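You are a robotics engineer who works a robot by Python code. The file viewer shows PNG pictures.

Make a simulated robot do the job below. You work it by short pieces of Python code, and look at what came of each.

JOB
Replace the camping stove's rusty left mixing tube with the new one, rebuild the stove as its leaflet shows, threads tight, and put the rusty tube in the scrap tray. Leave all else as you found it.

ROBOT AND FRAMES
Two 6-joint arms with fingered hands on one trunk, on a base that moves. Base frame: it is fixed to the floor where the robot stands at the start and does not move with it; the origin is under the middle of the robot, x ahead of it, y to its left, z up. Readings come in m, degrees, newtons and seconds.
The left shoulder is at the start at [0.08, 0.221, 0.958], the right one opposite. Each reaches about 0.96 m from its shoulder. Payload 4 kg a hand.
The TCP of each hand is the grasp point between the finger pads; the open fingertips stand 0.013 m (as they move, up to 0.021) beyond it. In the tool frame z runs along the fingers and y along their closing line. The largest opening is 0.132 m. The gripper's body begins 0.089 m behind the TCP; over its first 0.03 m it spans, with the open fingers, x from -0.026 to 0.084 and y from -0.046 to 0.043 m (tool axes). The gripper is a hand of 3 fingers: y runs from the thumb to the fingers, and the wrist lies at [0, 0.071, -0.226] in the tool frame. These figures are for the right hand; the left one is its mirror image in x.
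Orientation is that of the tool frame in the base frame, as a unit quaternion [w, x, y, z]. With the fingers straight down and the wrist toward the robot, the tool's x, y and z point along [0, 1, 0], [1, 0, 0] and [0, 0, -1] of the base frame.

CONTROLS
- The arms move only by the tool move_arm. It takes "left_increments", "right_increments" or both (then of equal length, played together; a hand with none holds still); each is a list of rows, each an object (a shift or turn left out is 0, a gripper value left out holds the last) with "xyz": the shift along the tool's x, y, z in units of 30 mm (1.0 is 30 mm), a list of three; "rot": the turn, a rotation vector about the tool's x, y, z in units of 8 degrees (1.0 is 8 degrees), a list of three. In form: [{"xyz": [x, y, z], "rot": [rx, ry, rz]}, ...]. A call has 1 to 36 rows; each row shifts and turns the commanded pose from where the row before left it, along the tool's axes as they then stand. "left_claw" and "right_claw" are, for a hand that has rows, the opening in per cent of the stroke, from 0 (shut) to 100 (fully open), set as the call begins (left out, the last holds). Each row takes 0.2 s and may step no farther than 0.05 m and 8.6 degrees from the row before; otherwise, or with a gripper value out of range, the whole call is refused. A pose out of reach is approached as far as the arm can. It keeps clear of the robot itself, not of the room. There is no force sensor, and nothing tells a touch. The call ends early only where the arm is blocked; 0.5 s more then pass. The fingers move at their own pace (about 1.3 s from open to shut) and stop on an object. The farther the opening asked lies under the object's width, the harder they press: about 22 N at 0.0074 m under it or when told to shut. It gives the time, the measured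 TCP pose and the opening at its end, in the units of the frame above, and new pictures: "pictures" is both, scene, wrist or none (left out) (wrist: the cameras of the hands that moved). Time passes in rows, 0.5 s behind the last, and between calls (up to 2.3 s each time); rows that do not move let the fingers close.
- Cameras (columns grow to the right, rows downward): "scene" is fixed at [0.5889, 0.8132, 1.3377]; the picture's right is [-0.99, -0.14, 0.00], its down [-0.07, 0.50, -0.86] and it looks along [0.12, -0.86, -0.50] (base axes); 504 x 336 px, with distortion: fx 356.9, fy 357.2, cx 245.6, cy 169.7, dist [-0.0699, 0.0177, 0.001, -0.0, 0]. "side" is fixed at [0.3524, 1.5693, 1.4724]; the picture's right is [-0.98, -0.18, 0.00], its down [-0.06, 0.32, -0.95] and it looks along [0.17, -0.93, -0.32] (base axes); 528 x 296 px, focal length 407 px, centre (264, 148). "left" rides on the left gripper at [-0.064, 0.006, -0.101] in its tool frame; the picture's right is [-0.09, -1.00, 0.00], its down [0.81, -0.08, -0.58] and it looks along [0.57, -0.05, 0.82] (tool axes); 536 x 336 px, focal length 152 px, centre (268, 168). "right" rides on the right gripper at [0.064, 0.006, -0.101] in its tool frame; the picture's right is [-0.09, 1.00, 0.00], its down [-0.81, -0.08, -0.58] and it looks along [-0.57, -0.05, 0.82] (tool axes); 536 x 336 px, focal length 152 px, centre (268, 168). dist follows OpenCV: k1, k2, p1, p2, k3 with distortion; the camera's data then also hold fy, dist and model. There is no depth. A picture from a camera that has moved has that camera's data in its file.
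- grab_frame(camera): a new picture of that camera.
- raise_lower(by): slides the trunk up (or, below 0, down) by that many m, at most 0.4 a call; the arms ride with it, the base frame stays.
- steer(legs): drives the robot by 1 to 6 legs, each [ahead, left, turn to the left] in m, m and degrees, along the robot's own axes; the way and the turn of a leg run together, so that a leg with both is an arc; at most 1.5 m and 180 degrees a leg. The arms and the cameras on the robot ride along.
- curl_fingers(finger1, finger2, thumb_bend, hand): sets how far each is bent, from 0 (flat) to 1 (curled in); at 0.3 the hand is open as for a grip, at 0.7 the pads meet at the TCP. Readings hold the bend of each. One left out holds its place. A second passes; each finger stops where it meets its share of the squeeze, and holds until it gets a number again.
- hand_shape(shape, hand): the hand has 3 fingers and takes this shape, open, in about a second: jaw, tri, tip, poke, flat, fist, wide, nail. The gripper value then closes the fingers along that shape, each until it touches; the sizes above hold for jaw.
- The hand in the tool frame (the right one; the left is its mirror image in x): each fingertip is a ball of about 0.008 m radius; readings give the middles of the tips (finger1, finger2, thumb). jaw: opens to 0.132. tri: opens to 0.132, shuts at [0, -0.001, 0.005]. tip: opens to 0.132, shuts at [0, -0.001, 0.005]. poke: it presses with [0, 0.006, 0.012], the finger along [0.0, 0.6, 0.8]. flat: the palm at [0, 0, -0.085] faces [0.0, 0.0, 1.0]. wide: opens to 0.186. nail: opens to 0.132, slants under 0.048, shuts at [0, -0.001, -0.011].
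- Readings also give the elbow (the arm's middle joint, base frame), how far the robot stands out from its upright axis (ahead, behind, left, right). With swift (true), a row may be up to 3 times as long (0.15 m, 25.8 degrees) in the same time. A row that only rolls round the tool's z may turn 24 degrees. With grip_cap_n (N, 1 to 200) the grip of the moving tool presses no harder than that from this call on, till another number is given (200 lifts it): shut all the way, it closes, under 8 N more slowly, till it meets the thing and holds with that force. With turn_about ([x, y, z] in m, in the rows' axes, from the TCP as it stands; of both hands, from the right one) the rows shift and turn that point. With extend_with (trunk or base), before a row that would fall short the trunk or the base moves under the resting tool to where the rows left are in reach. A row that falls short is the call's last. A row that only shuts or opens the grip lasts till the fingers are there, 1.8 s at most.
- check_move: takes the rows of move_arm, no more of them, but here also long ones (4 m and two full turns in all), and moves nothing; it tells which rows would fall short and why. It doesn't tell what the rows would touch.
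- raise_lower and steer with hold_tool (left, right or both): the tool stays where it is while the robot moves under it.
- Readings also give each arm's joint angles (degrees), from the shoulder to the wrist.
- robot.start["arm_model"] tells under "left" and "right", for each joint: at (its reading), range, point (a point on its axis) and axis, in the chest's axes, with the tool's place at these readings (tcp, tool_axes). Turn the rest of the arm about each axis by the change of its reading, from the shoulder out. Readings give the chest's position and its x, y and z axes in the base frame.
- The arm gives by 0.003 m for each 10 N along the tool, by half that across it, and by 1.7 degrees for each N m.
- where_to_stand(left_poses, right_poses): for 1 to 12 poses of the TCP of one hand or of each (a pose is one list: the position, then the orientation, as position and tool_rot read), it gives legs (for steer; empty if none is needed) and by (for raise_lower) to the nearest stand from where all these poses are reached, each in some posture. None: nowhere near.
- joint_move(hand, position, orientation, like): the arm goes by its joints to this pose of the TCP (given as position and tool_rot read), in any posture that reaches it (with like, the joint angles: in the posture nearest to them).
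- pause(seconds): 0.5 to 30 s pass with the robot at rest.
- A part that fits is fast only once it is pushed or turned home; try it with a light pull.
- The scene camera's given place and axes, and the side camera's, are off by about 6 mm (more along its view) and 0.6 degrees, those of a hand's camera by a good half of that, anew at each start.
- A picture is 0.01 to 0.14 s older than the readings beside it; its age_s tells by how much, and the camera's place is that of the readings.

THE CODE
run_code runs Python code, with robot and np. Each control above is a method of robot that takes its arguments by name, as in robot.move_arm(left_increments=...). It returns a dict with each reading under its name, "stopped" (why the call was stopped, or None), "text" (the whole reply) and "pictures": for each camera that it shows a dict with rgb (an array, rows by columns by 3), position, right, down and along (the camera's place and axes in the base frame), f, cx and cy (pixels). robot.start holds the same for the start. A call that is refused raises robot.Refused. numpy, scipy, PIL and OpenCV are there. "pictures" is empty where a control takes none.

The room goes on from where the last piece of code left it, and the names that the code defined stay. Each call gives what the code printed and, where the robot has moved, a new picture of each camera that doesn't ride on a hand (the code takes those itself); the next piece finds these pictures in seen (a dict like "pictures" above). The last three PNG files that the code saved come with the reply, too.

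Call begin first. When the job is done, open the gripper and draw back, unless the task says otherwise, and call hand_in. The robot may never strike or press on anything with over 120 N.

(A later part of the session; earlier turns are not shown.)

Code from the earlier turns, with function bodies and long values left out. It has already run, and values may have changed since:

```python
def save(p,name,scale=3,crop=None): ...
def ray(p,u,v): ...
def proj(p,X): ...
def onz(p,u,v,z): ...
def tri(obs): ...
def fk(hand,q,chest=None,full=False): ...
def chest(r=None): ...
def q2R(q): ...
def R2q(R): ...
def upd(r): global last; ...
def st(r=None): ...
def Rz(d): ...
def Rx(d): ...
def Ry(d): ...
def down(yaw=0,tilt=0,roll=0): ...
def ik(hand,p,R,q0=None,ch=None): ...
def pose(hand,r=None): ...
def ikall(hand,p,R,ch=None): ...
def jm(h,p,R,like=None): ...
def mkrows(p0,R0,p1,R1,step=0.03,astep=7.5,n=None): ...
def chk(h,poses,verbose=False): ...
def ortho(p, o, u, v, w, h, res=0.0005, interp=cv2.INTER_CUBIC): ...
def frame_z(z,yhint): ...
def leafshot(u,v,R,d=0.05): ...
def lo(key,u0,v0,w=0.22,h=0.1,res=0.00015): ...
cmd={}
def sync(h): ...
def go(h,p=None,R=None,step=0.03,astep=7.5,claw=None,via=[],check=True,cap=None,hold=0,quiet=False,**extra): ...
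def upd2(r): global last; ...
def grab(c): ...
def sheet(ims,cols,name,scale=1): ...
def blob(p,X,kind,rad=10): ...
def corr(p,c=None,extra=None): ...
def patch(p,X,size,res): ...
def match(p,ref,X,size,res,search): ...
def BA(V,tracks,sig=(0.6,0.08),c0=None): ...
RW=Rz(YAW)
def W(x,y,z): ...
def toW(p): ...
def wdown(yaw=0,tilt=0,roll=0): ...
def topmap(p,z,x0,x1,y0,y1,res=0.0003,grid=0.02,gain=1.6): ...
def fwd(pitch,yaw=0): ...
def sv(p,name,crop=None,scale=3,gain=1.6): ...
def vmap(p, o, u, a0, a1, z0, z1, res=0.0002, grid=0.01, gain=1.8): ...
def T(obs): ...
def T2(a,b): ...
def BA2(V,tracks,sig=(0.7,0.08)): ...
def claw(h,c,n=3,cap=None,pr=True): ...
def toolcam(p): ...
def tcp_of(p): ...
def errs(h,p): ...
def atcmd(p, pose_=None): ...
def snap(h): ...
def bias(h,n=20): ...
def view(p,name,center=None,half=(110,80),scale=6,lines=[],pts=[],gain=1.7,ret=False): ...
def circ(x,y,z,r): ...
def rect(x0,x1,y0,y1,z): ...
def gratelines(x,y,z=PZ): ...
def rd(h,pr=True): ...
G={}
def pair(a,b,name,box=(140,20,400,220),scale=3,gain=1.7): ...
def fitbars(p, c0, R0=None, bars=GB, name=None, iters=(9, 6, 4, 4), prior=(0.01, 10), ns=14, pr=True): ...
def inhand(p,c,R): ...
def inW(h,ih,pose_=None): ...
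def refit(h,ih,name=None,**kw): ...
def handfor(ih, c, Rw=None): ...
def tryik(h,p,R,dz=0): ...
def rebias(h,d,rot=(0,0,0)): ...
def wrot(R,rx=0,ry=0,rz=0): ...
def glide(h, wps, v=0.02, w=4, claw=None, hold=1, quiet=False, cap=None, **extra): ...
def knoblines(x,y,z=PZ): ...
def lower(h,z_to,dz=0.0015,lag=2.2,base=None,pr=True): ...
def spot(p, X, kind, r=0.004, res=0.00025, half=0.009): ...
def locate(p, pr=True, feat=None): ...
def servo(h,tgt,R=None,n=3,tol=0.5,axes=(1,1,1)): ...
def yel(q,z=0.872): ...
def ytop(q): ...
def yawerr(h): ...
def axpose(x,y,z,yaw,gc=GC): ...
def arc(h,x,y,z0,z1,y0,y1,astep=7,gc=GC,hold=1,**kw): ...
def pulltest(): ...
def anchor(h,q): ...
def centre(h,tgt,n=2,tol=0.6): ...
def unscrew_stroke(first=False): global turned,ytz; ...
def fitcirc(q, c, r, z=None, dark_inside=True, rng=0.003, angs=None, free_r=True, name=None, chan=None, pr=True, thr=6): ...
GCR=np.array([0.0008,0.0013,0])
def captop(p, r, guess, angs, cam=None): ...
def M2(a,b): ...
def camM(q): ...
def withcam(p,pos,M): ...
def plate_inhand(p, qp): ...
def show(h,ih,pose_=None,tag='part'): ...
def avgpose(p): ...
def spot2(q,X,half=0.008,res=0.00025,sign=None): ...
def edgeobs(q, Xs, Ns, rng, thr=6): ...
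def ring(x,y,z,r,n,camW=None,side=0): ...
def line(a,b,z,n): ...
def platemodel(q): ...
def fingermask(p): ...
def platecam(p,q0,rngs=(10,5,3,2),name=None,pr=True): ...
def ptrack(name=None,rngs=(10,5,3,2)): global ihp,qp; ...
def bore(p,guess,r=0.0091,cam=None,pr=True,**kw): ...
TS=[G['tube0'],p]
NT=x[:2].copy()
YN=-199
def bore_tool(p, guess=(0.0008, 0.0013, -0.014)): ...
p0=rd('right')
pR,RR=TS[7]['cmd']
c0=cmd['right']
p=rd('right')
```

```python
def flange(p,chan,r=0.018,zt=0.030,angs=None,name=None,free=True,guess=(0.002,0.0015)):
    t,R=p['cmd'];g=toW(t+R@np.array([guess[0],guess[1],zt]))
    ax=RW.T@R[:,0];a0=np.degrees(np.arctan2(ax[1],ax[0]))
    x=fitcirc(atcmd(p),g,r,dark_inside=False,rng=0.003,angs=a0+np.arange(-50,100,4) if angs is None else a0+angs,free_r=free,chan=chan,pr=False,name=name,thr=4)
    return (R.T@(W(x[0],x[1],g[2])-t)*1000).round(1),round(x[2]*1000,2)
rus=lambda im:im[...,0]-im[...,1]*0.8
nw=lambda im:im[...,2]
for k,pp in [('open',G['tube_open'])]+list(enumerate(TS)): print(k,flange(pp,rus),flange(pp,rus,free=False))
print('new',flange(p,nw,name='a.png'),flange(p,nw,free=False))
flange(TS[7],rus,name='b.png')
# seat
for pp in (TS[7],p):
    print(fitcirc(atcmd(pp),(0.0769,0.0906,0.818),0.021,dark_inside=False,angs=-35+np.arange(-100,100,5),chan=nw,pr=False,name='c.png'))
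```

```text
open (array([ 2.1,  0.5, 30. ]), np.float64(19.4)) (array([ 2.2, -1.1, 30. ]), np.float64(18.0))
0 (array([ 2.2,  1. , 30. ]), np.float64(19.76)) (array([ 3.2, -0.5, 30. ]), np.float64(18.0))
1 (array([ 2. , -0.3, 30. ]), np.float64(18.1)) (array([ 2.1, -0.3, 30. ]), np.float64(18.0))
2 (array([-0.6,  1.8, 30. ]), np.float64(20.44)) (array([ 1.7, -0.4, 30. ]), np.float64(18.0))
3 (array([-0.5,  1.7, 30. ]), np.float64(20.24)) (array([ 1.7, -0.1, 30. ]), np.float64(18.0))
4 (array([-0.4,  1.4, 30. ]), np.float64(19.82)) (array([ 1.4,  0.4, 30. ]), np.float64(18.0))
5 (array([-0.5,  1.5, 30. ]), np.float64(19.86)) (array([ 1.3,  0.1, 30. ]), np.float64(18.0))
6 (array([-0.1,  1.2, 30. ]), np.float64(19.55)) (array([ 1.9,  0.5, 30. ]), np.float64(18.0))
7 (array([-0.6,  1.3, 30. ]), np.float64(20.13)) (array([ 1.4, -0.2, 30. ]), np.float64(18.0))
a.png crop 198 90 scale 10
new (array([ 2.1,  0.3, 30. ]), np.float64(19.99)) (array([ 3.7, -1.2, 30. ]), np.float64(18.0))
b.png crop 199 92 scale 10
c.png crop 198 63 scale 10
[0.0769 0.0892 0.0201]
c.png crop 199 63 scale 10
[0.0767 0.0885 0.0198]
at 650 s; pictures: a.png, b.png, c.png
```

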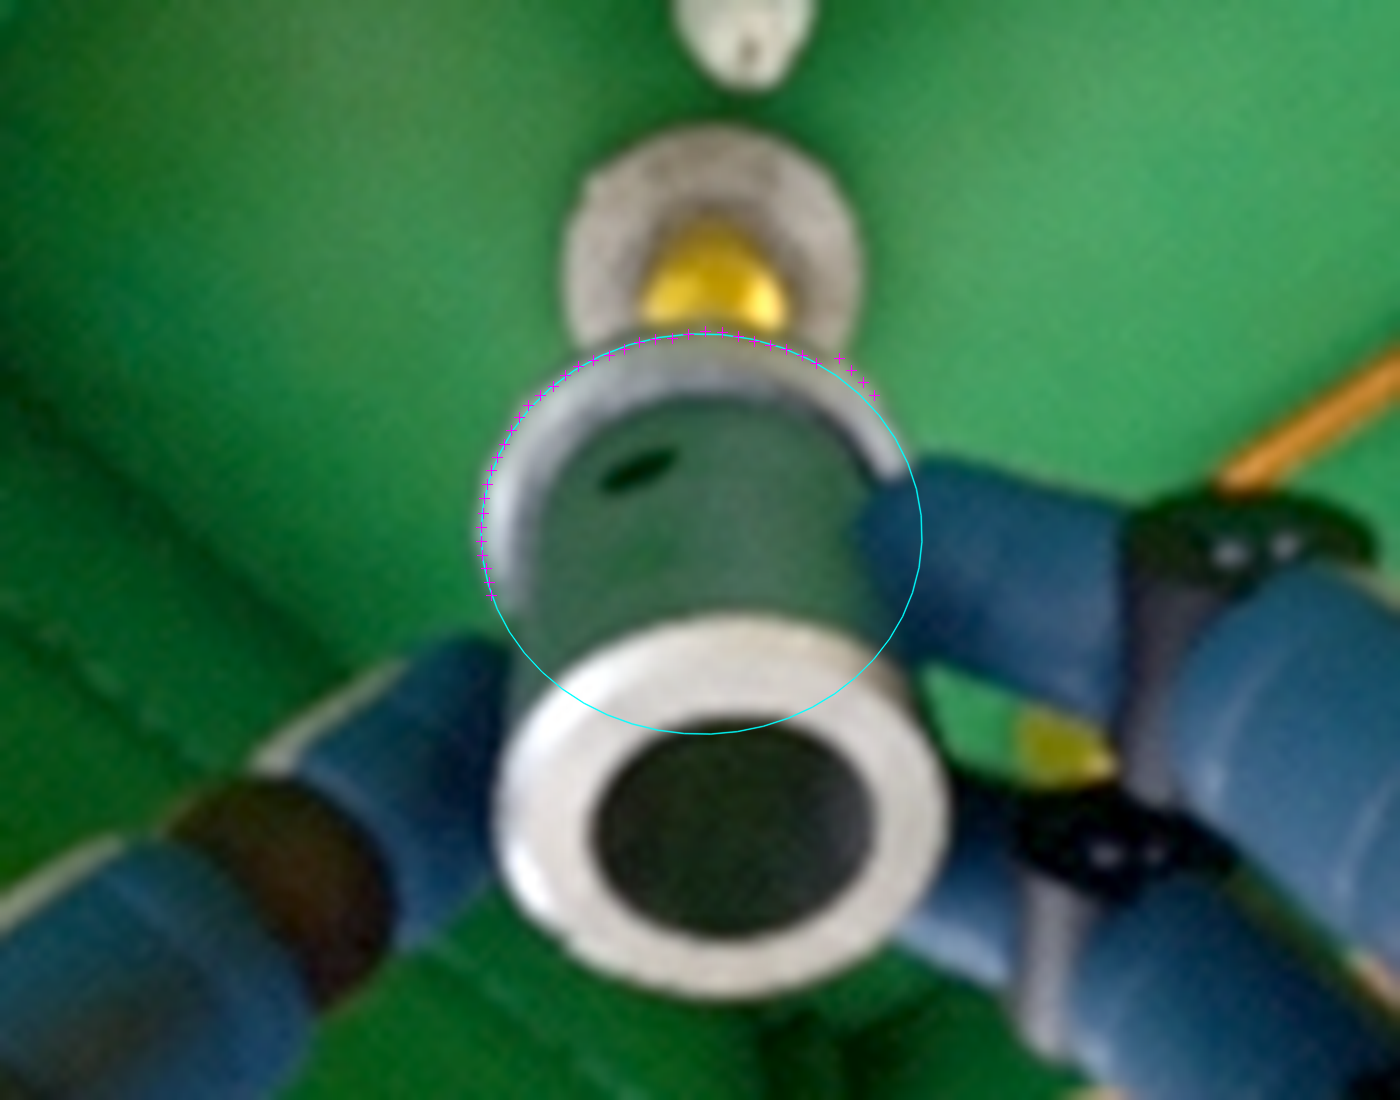

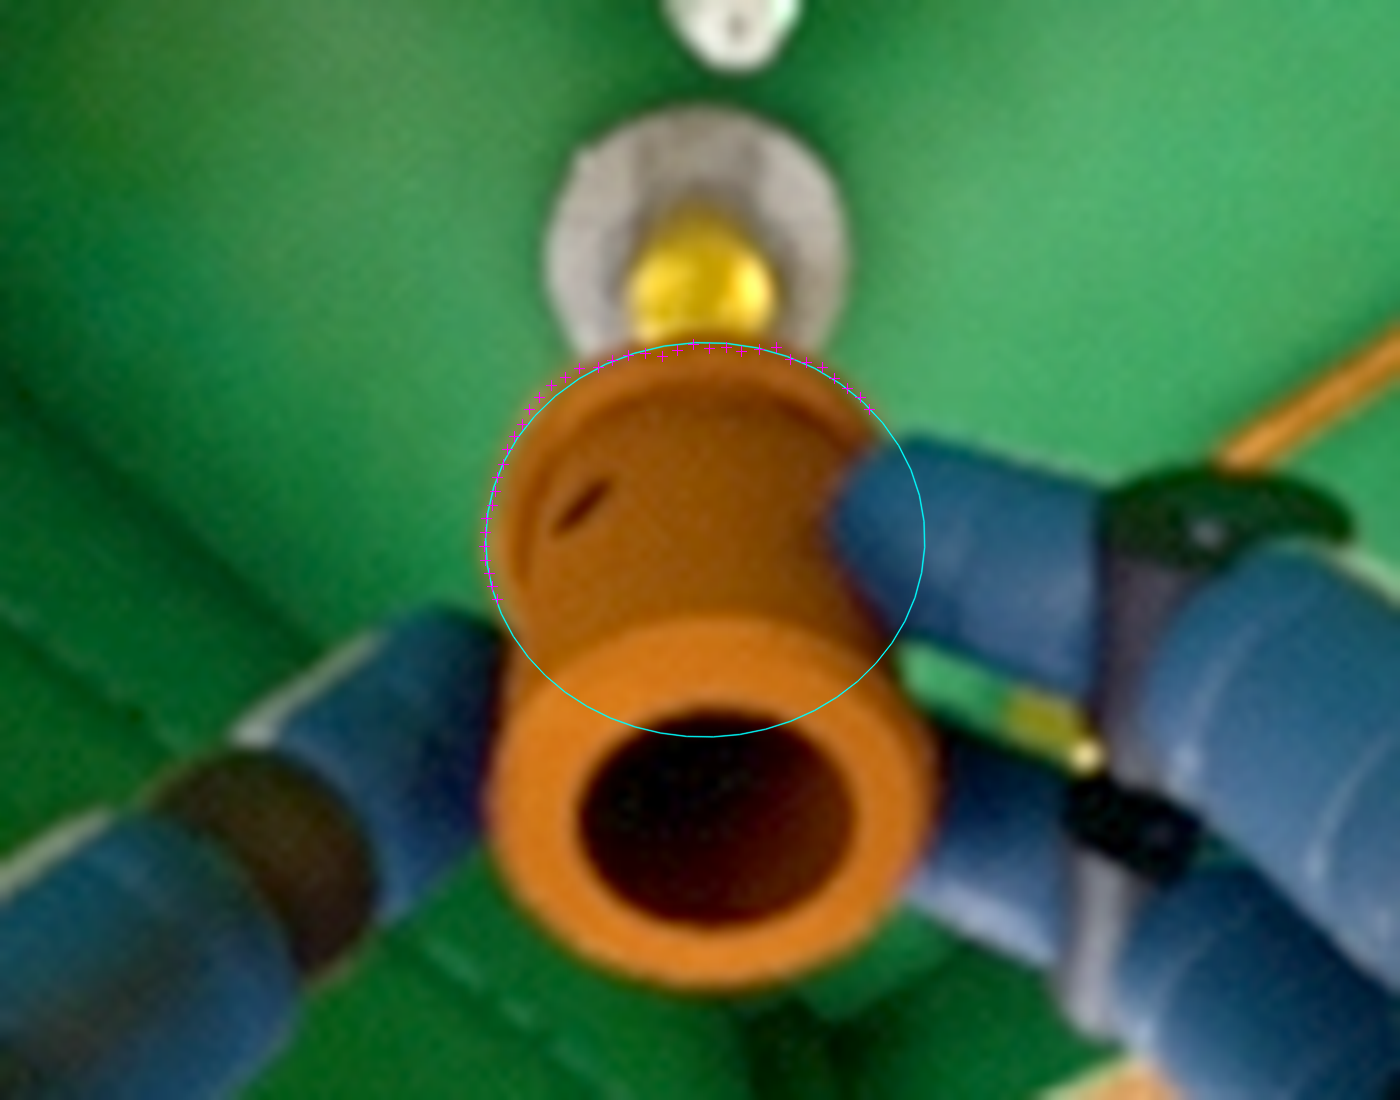

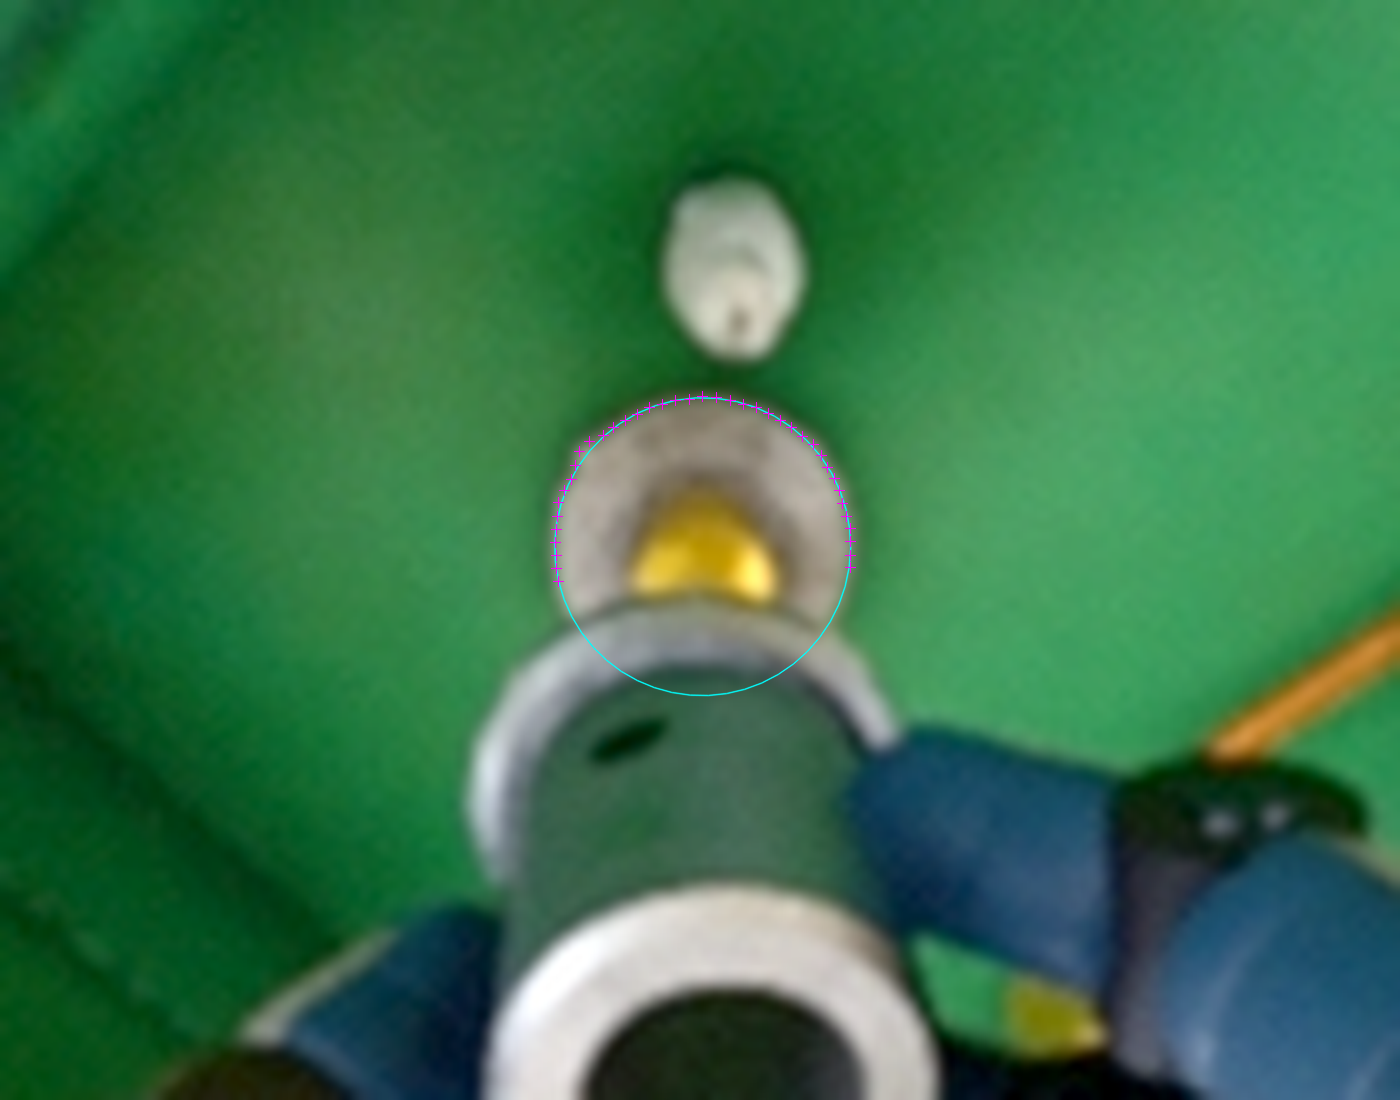

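```python
off=RR@np.array([-0.0024,0.0012,0])
def seat(pp): return fitcirc(atcmd(pp),(0.0769,0.0895,0.818),0.020,dark_inside=False,angs=-35+np.arange(-70,70,5),chan=nw,pr=False,free_r=False)[:2]*1000
def flW(pp,chan):
    f=flange(pp,chan,r=0.020,free=False)[0];t,R=pp['cmd'];return toW(t+R@f/1000)[:2]*1000
for k in (7,6,5,4): print('ref',k,'flange-seat',(flW(TS[k],rus)-seat(TS[k])).round(1),'seat',seat(TS[k]).round(1))
print('now',(flW(p,nw)-seat(p)).round(1))
glide('right',[(TS[6]['cmd'][0]+off,RR)],v=0.012,quiet=True,check=False)
p=rd('right');print('now',(flW(p,nw)-seat(p)).round(1),'seat',seat(p).round(1),bore_tool(p))
pair(TS[6],p,'a.png',box=(190,60,350,200),scale=5,gain=1.7)
```

```text
ref 7 flange-seat [-1.5  0.7] seat [76.9 89.1]
ref 6 flange-seat [-1.5  0.3] seat [76.5 89.2]
ref 5 flange-seat [-1.6  0.4] seat [76.5 89.2]
ref 4 flange-seat [ 0.6 -1. ] seat [76.7 88.8]
now [1.3 0.5]
 cmd [ 73.7  91.  888. ] err [-0.5  0.2  0.1] rot [ 0.23  0.26 -0.07] open 0.0221 chest z 1.3785 t 651.6
now [-5.5  0.8] seat [78.1 88.1] (array([  2.8,   2.3, -14. ]), np.float64(9.6))
at 652 s; pictures: scene, side, a.png
```

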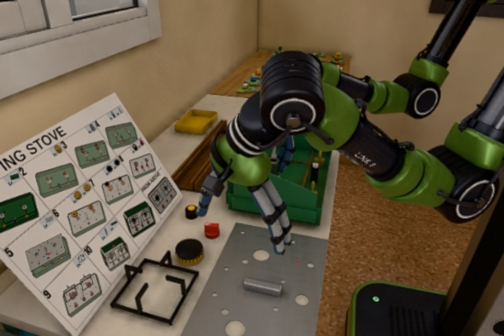

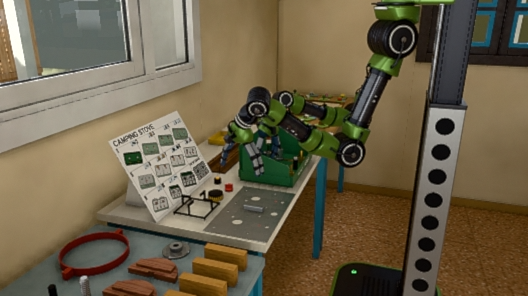

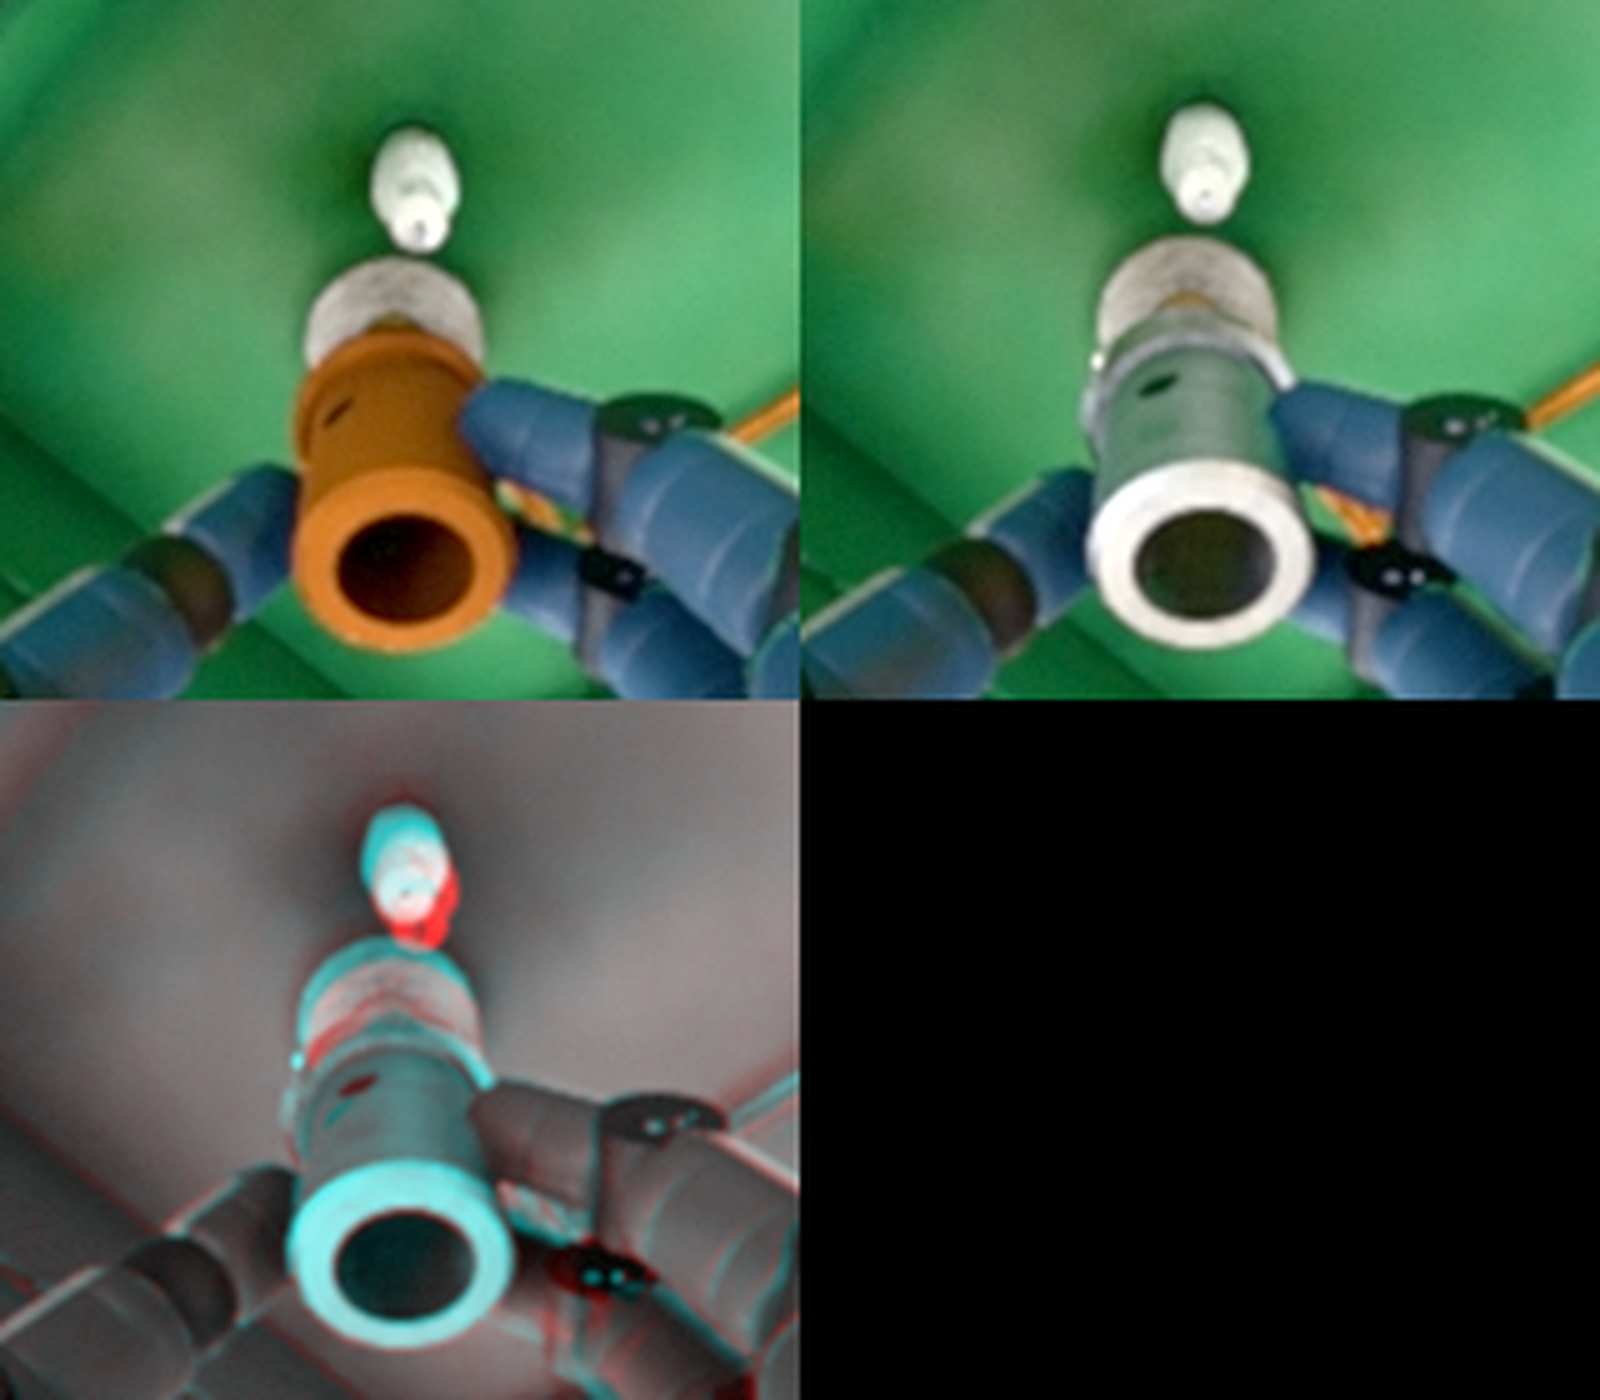

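```python
FT=np.array([0.0021,0.0003,0.030])
def ferr(pp):
    t,R=pp['cmd'];return toW(t+R@FT)[:2]*1000-seat(pp)-np.array([-1.5,0.4])
e=ferr(p);print(e)
c=toW(cmd['right'][0]);go('right',W(c[0]-e[0]*0.0008,c[1]-e[1]*0.0008,0.876),step=0.006,hold=1,quiet=True,check=False)
p=rd('right');e=ferr(p);print('err',e.round(1),bore_tool(p))
if np.abs(e).max()>0.6:
    c=toW(cmd['right'][0]);go('right',W(c[0]-e[0]*0.0008,c[1]-e[1]*0.0008,0.873),step=0.006,hold=1,quiet=True,check=False)
    p=rd('right');e=ferr(p);print('err',e.round(1),bore_tool(p))
pair(TS[5],p,'a.png',box=(190,60,350,200),scale=5,gain=1.7)
```

```text
[-1.3418  1.0478]
 cmd [ 74.8  90.1 876. ] err [-1.2  0.   1.2] rot [ 0.28  0.25 -0.1 ] open 0.0221 chest z 1.3785 t 652.6
err [-0.6 -0.8] (array([  2.8,   2.3, -14. ]), np.float64(9.62))
 cmd [ 75.3  90.8 873. ] err [-0.6  0.   1.6] rot [ 0.3   0.27 -0.11] open 0.0221 chest z 1.3785 t 653.2
err [ 0.3 -0.3] (array([  2.8,   2.3, -14. ]), np.float64(9.62))
at 653 s; pictures: scene, side, a.png
```

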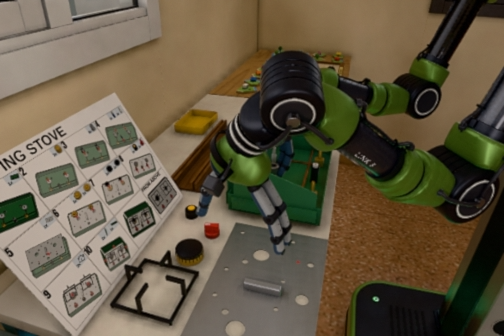

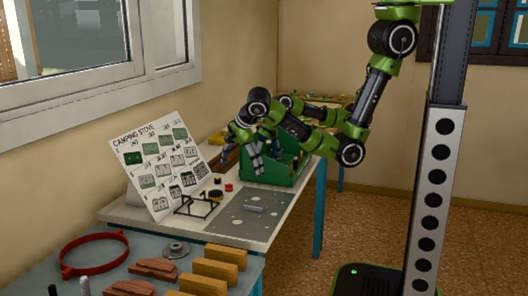

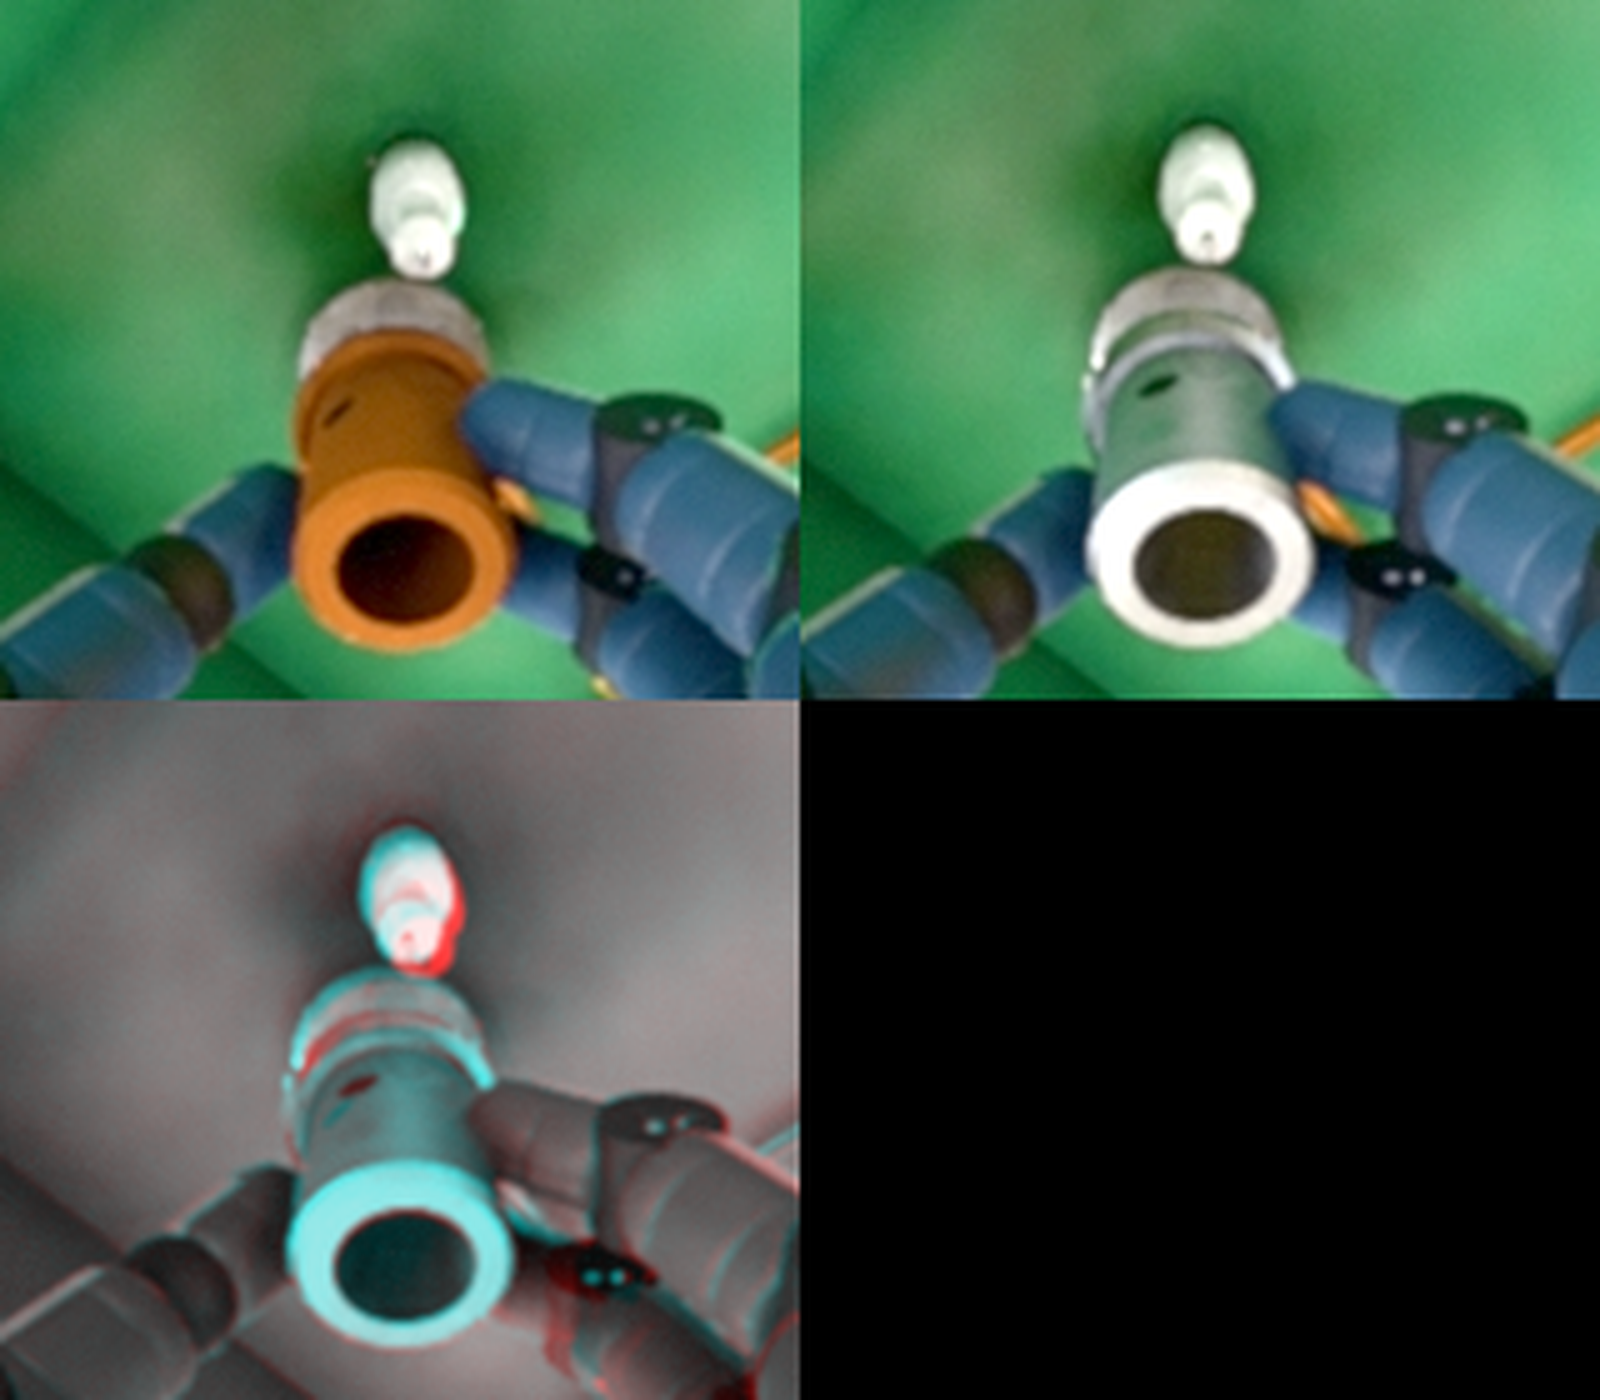

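```python
z,p=lower('right',0.842,dz=0.002,base=1.0,lag=2.2)
print(bore_tool(p))
pair(TS[0],p,'a.png',box=(190,60,350,200),scale=5,gain=1.7)
```

```text
cmd [ 75.3  90.8 871. ] err [-0.5 -0.2 -0. ] rot [ 0.26  0.27 -0.07] open 0.0221 chest z 1.3785 t 653.8
 cmd [ 75.3  90.8 869. ] err [ 0.7 -0.8  0.5] rot [ 0.24  0.26 -0.08] open 0.0221 chest z 1.3785 t 654.3
 cmd [ 75.3  90.8 867. ] err [ 0.7 -0.5 -1. ] rot [ 0.27  0.22 -0.11] open 0.0221 chest z 1.3785 t 655.1
 cmd [ 75.3  90.8 865. ] err [ 0.1 -0.2  1.1] rot [ 0.28  0.27 -0.16] open 0.0221 chest z 1.3785 t 655.5
 cmd [ 75.3  90.8 863. ] err [1.7 0.1 0.7] rot [ 0.27  0.24 -0.17] open 0.0221 chest z 1.3785 t 656.1
 cmd [ 75.3  90.8 861. ] err [ 0.1  0.4 -0.1] rot [ 0.3   0.29 -0.1 ] open 0.0221 chest z 1.3785 t 656.6
 cmd [ 75.3  90.8 859. ] err [-0.1 -0.8  0.9] rot [ 0.27  0.24 -0.08] open 0.0222 chest z 1.3785 t 657.2
 cmd [ 75.3  90.8 857. ] err [0.7 0.4 1.2] rot [ 0.29  0.27 -0.08] open 0.0222 chest z 1.3785 t 657.7
 cmd [ 75.3  90.8 855. ] err [0.6 0.  3.2] rot [ 0.45  0.21 -0.12] open 0.0225 chest z 1.3798 t 658.1
 cmd [ 75.3  90.8 853. ] err [0.  0.3 0.7] rot [ 0.1   0.19 -0.07] open 0.0226 chest z 1.378 t 658.9
 cmd [ 75.3  90.8 851. ] err [-0.9  0.7  2.2] rot [ 0.16  0.18 -0.11] open 0.0226 chest z 1.3781 t 659.4
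 cmd [ 75.3  90.8 849. ] err [0.1 1.  2.7] rot [ 0.18  0.18 -0.05] open 0.0226 chest z 1.3781 t 659.9
 cmd [ 75.3  90.8 847. ] err [-0.7  0.8  2.1] rot [ 0.15  0.23 -0.07] open 0.0226 chest z 1.3781 t 660.5
 cmd [ 75.3  90.8 845. ] err [-0.2  1.4  2.3] rot [ 0.21  0.26 -0.12] open 0.0226 chest z 1.3781 t 661.0
 cmd [ 75.3  90.8 843. ] err [0.1 1.3 3.3] rot [ 0.14  0.21 -0.09] open 0.0226 chest z 1.3779 t 661.5
 contact; actual z 0.8463
(array([  4.7,   2. , -14. ]), np.float64(10.09))
at 662 s; pictures: scene, side, a.png
```

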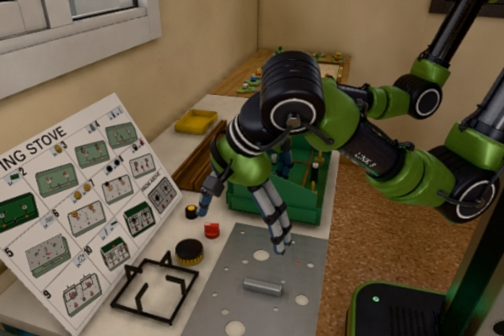

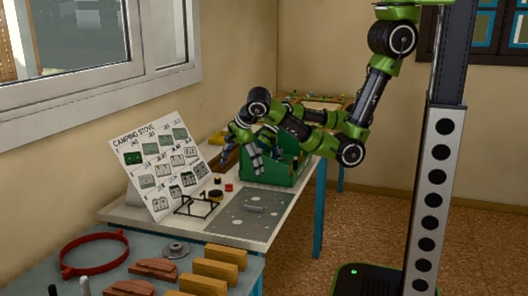

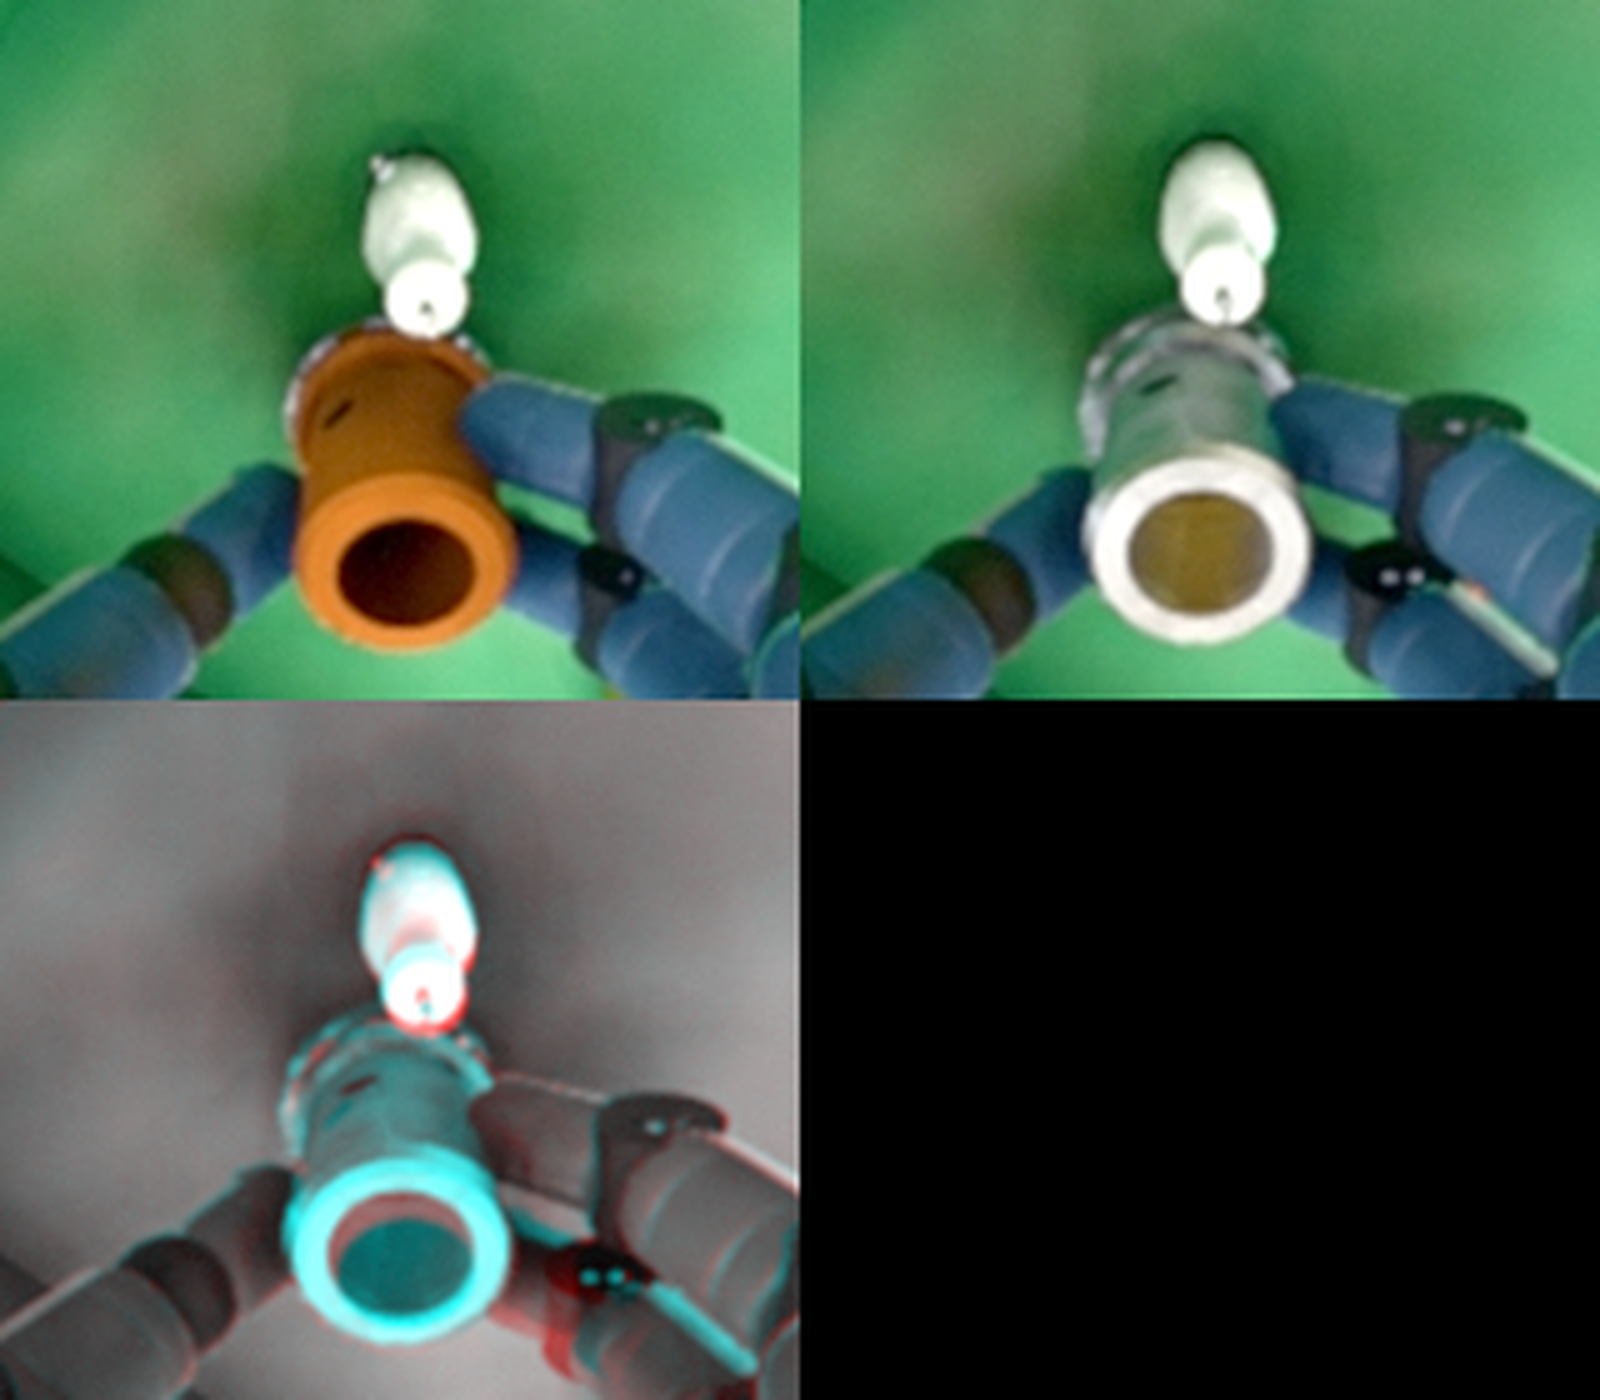

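```python
z,p=lower('right',0.840,dz=0.0015,base=10)
print(bore_tool(p))
go('right',W(0.0753,0.0908,0.8455),hold=1,quiet=True,check=False);p=rd('right');print(bore_tool(p))
t,R=cmd['right'];gcn=np.array([0.0030,0.0015,0]);ax=toW(t+R@gcn);print('axis',ax)
arc('right',ax[0],ax[1],0.8455,0.8455,-125,-109,astep=4,gc=gcn)
p=rd('right');print(bore_tool(p))
sv(p,'a.png',crop=(170,40,370,220),scale=5)
```

```text
cmd [ 75.3  90.8 841.5] err [-0.8  1.1  3.8] rot [ 0.05  0.17 -0.06] open 0.0227 chest z 1.3779 t 662.2
 cmd [ 75.3  90.8 840. ] err [-0.8  1.1  4.9] rot [ 0.12  0.09 -0.05] open 0.0227 chest z 1.3776 t 662.7
(array([  3.2,   1.7, -14. ]), np.float64(10.0))
 cmd [ 75.3  90.8 845.5] err [-1.   1.3  0.2] rot [ 0.02  0.38 -0.01] open 0.0223 chest z 1.3781 t 663.3
(array([  3.8,   1.3, -14. ]), np.float64(9.93))
axis [0.0769 0.0879 0.8455]
 cmd [ 74.5  90.2 845.5] err [-0.7 -0.2  1.5] rot [ 0.23  0.31 -0.2 ] open 0.0227 chest z 1.3783 t 664.5
(array([  4.7,   1.2, -14. ]), np.float64(10.03))
at 665 s; pictures: scene, side, a.png
```

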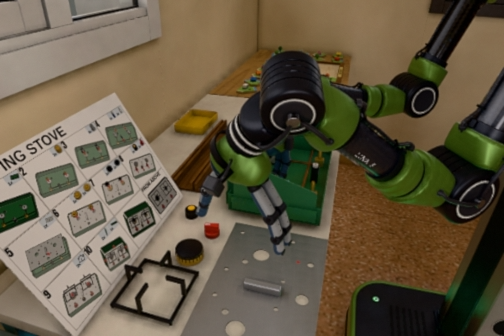

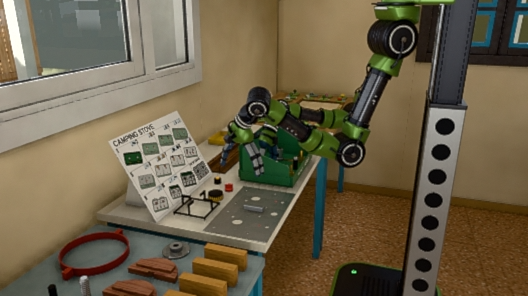

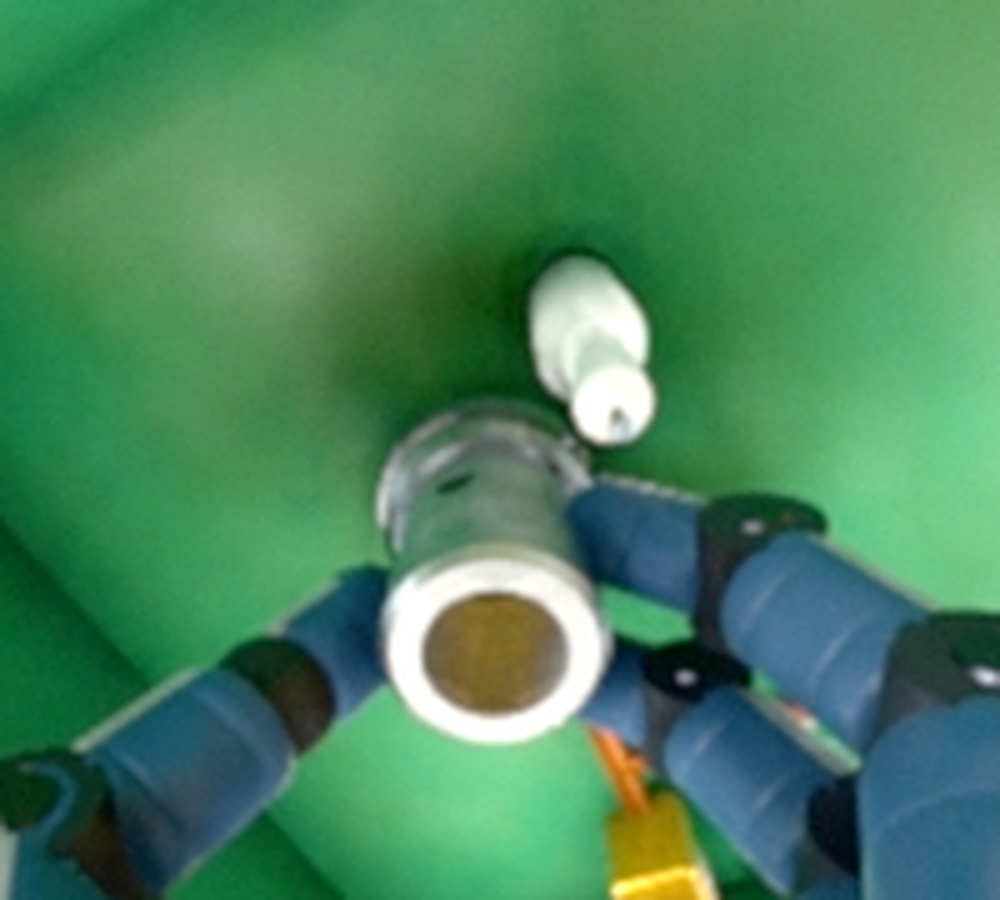

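```python
claw('right',33,3,pr=False)
p=rd('right');print(bore_tool(p))
c=G['tube_open']['cmd']
go('right',c[0],c[1],astep=5,hold=1,quiet=True,check=False)
p=rd('right');print('new',bore_tool(p),'old',bore_tool(G['tube_open']))
pair(G['tube_open'],p,'a.png',box=(190,60,350,200),scale=5,gain=1.5)
c=G['tube_hover']['cmd']
go('right',c[0],c[1],step=0.015,hold=1,quiet=True,check=False)
p=rd('right');G['newtube_hover']=p
pair(G['tube_hover'],p,'b.png',box=(190,50,350,190),scale=5,gain=1.5)
```

```text
cmd [ 74.5  90.2 845.5] err [ 0.4 -0.7  0.7] rot [ 0.09  0.21 -0.02] open 0.0438 chest z 1.3782 t 666.1
(array([  2. ,  -0.7, -14. ]), np.float64(9.47))
 cmd [ 76.4  90.6 848. ] err [0.2 0.5 0.7] rot [ 0.14  0.28 -0.19] open 0.0439 chest z 1.3782 t 667.5
new (array([  2.9,   1. , -14. ]), np.float64(9.16)) old (array([  1.2,   1.1, -14. ]), np.float64(9.25))
 cmd [ 77.   92.1 900. ] err [ 1.1 -0.5  1.5] rot [ 0.02  0.25 -0.06] open 0.0439 chest z 1.3782 t 669.0
at 669 s; pictures: scene, side, a.png, b.png
```

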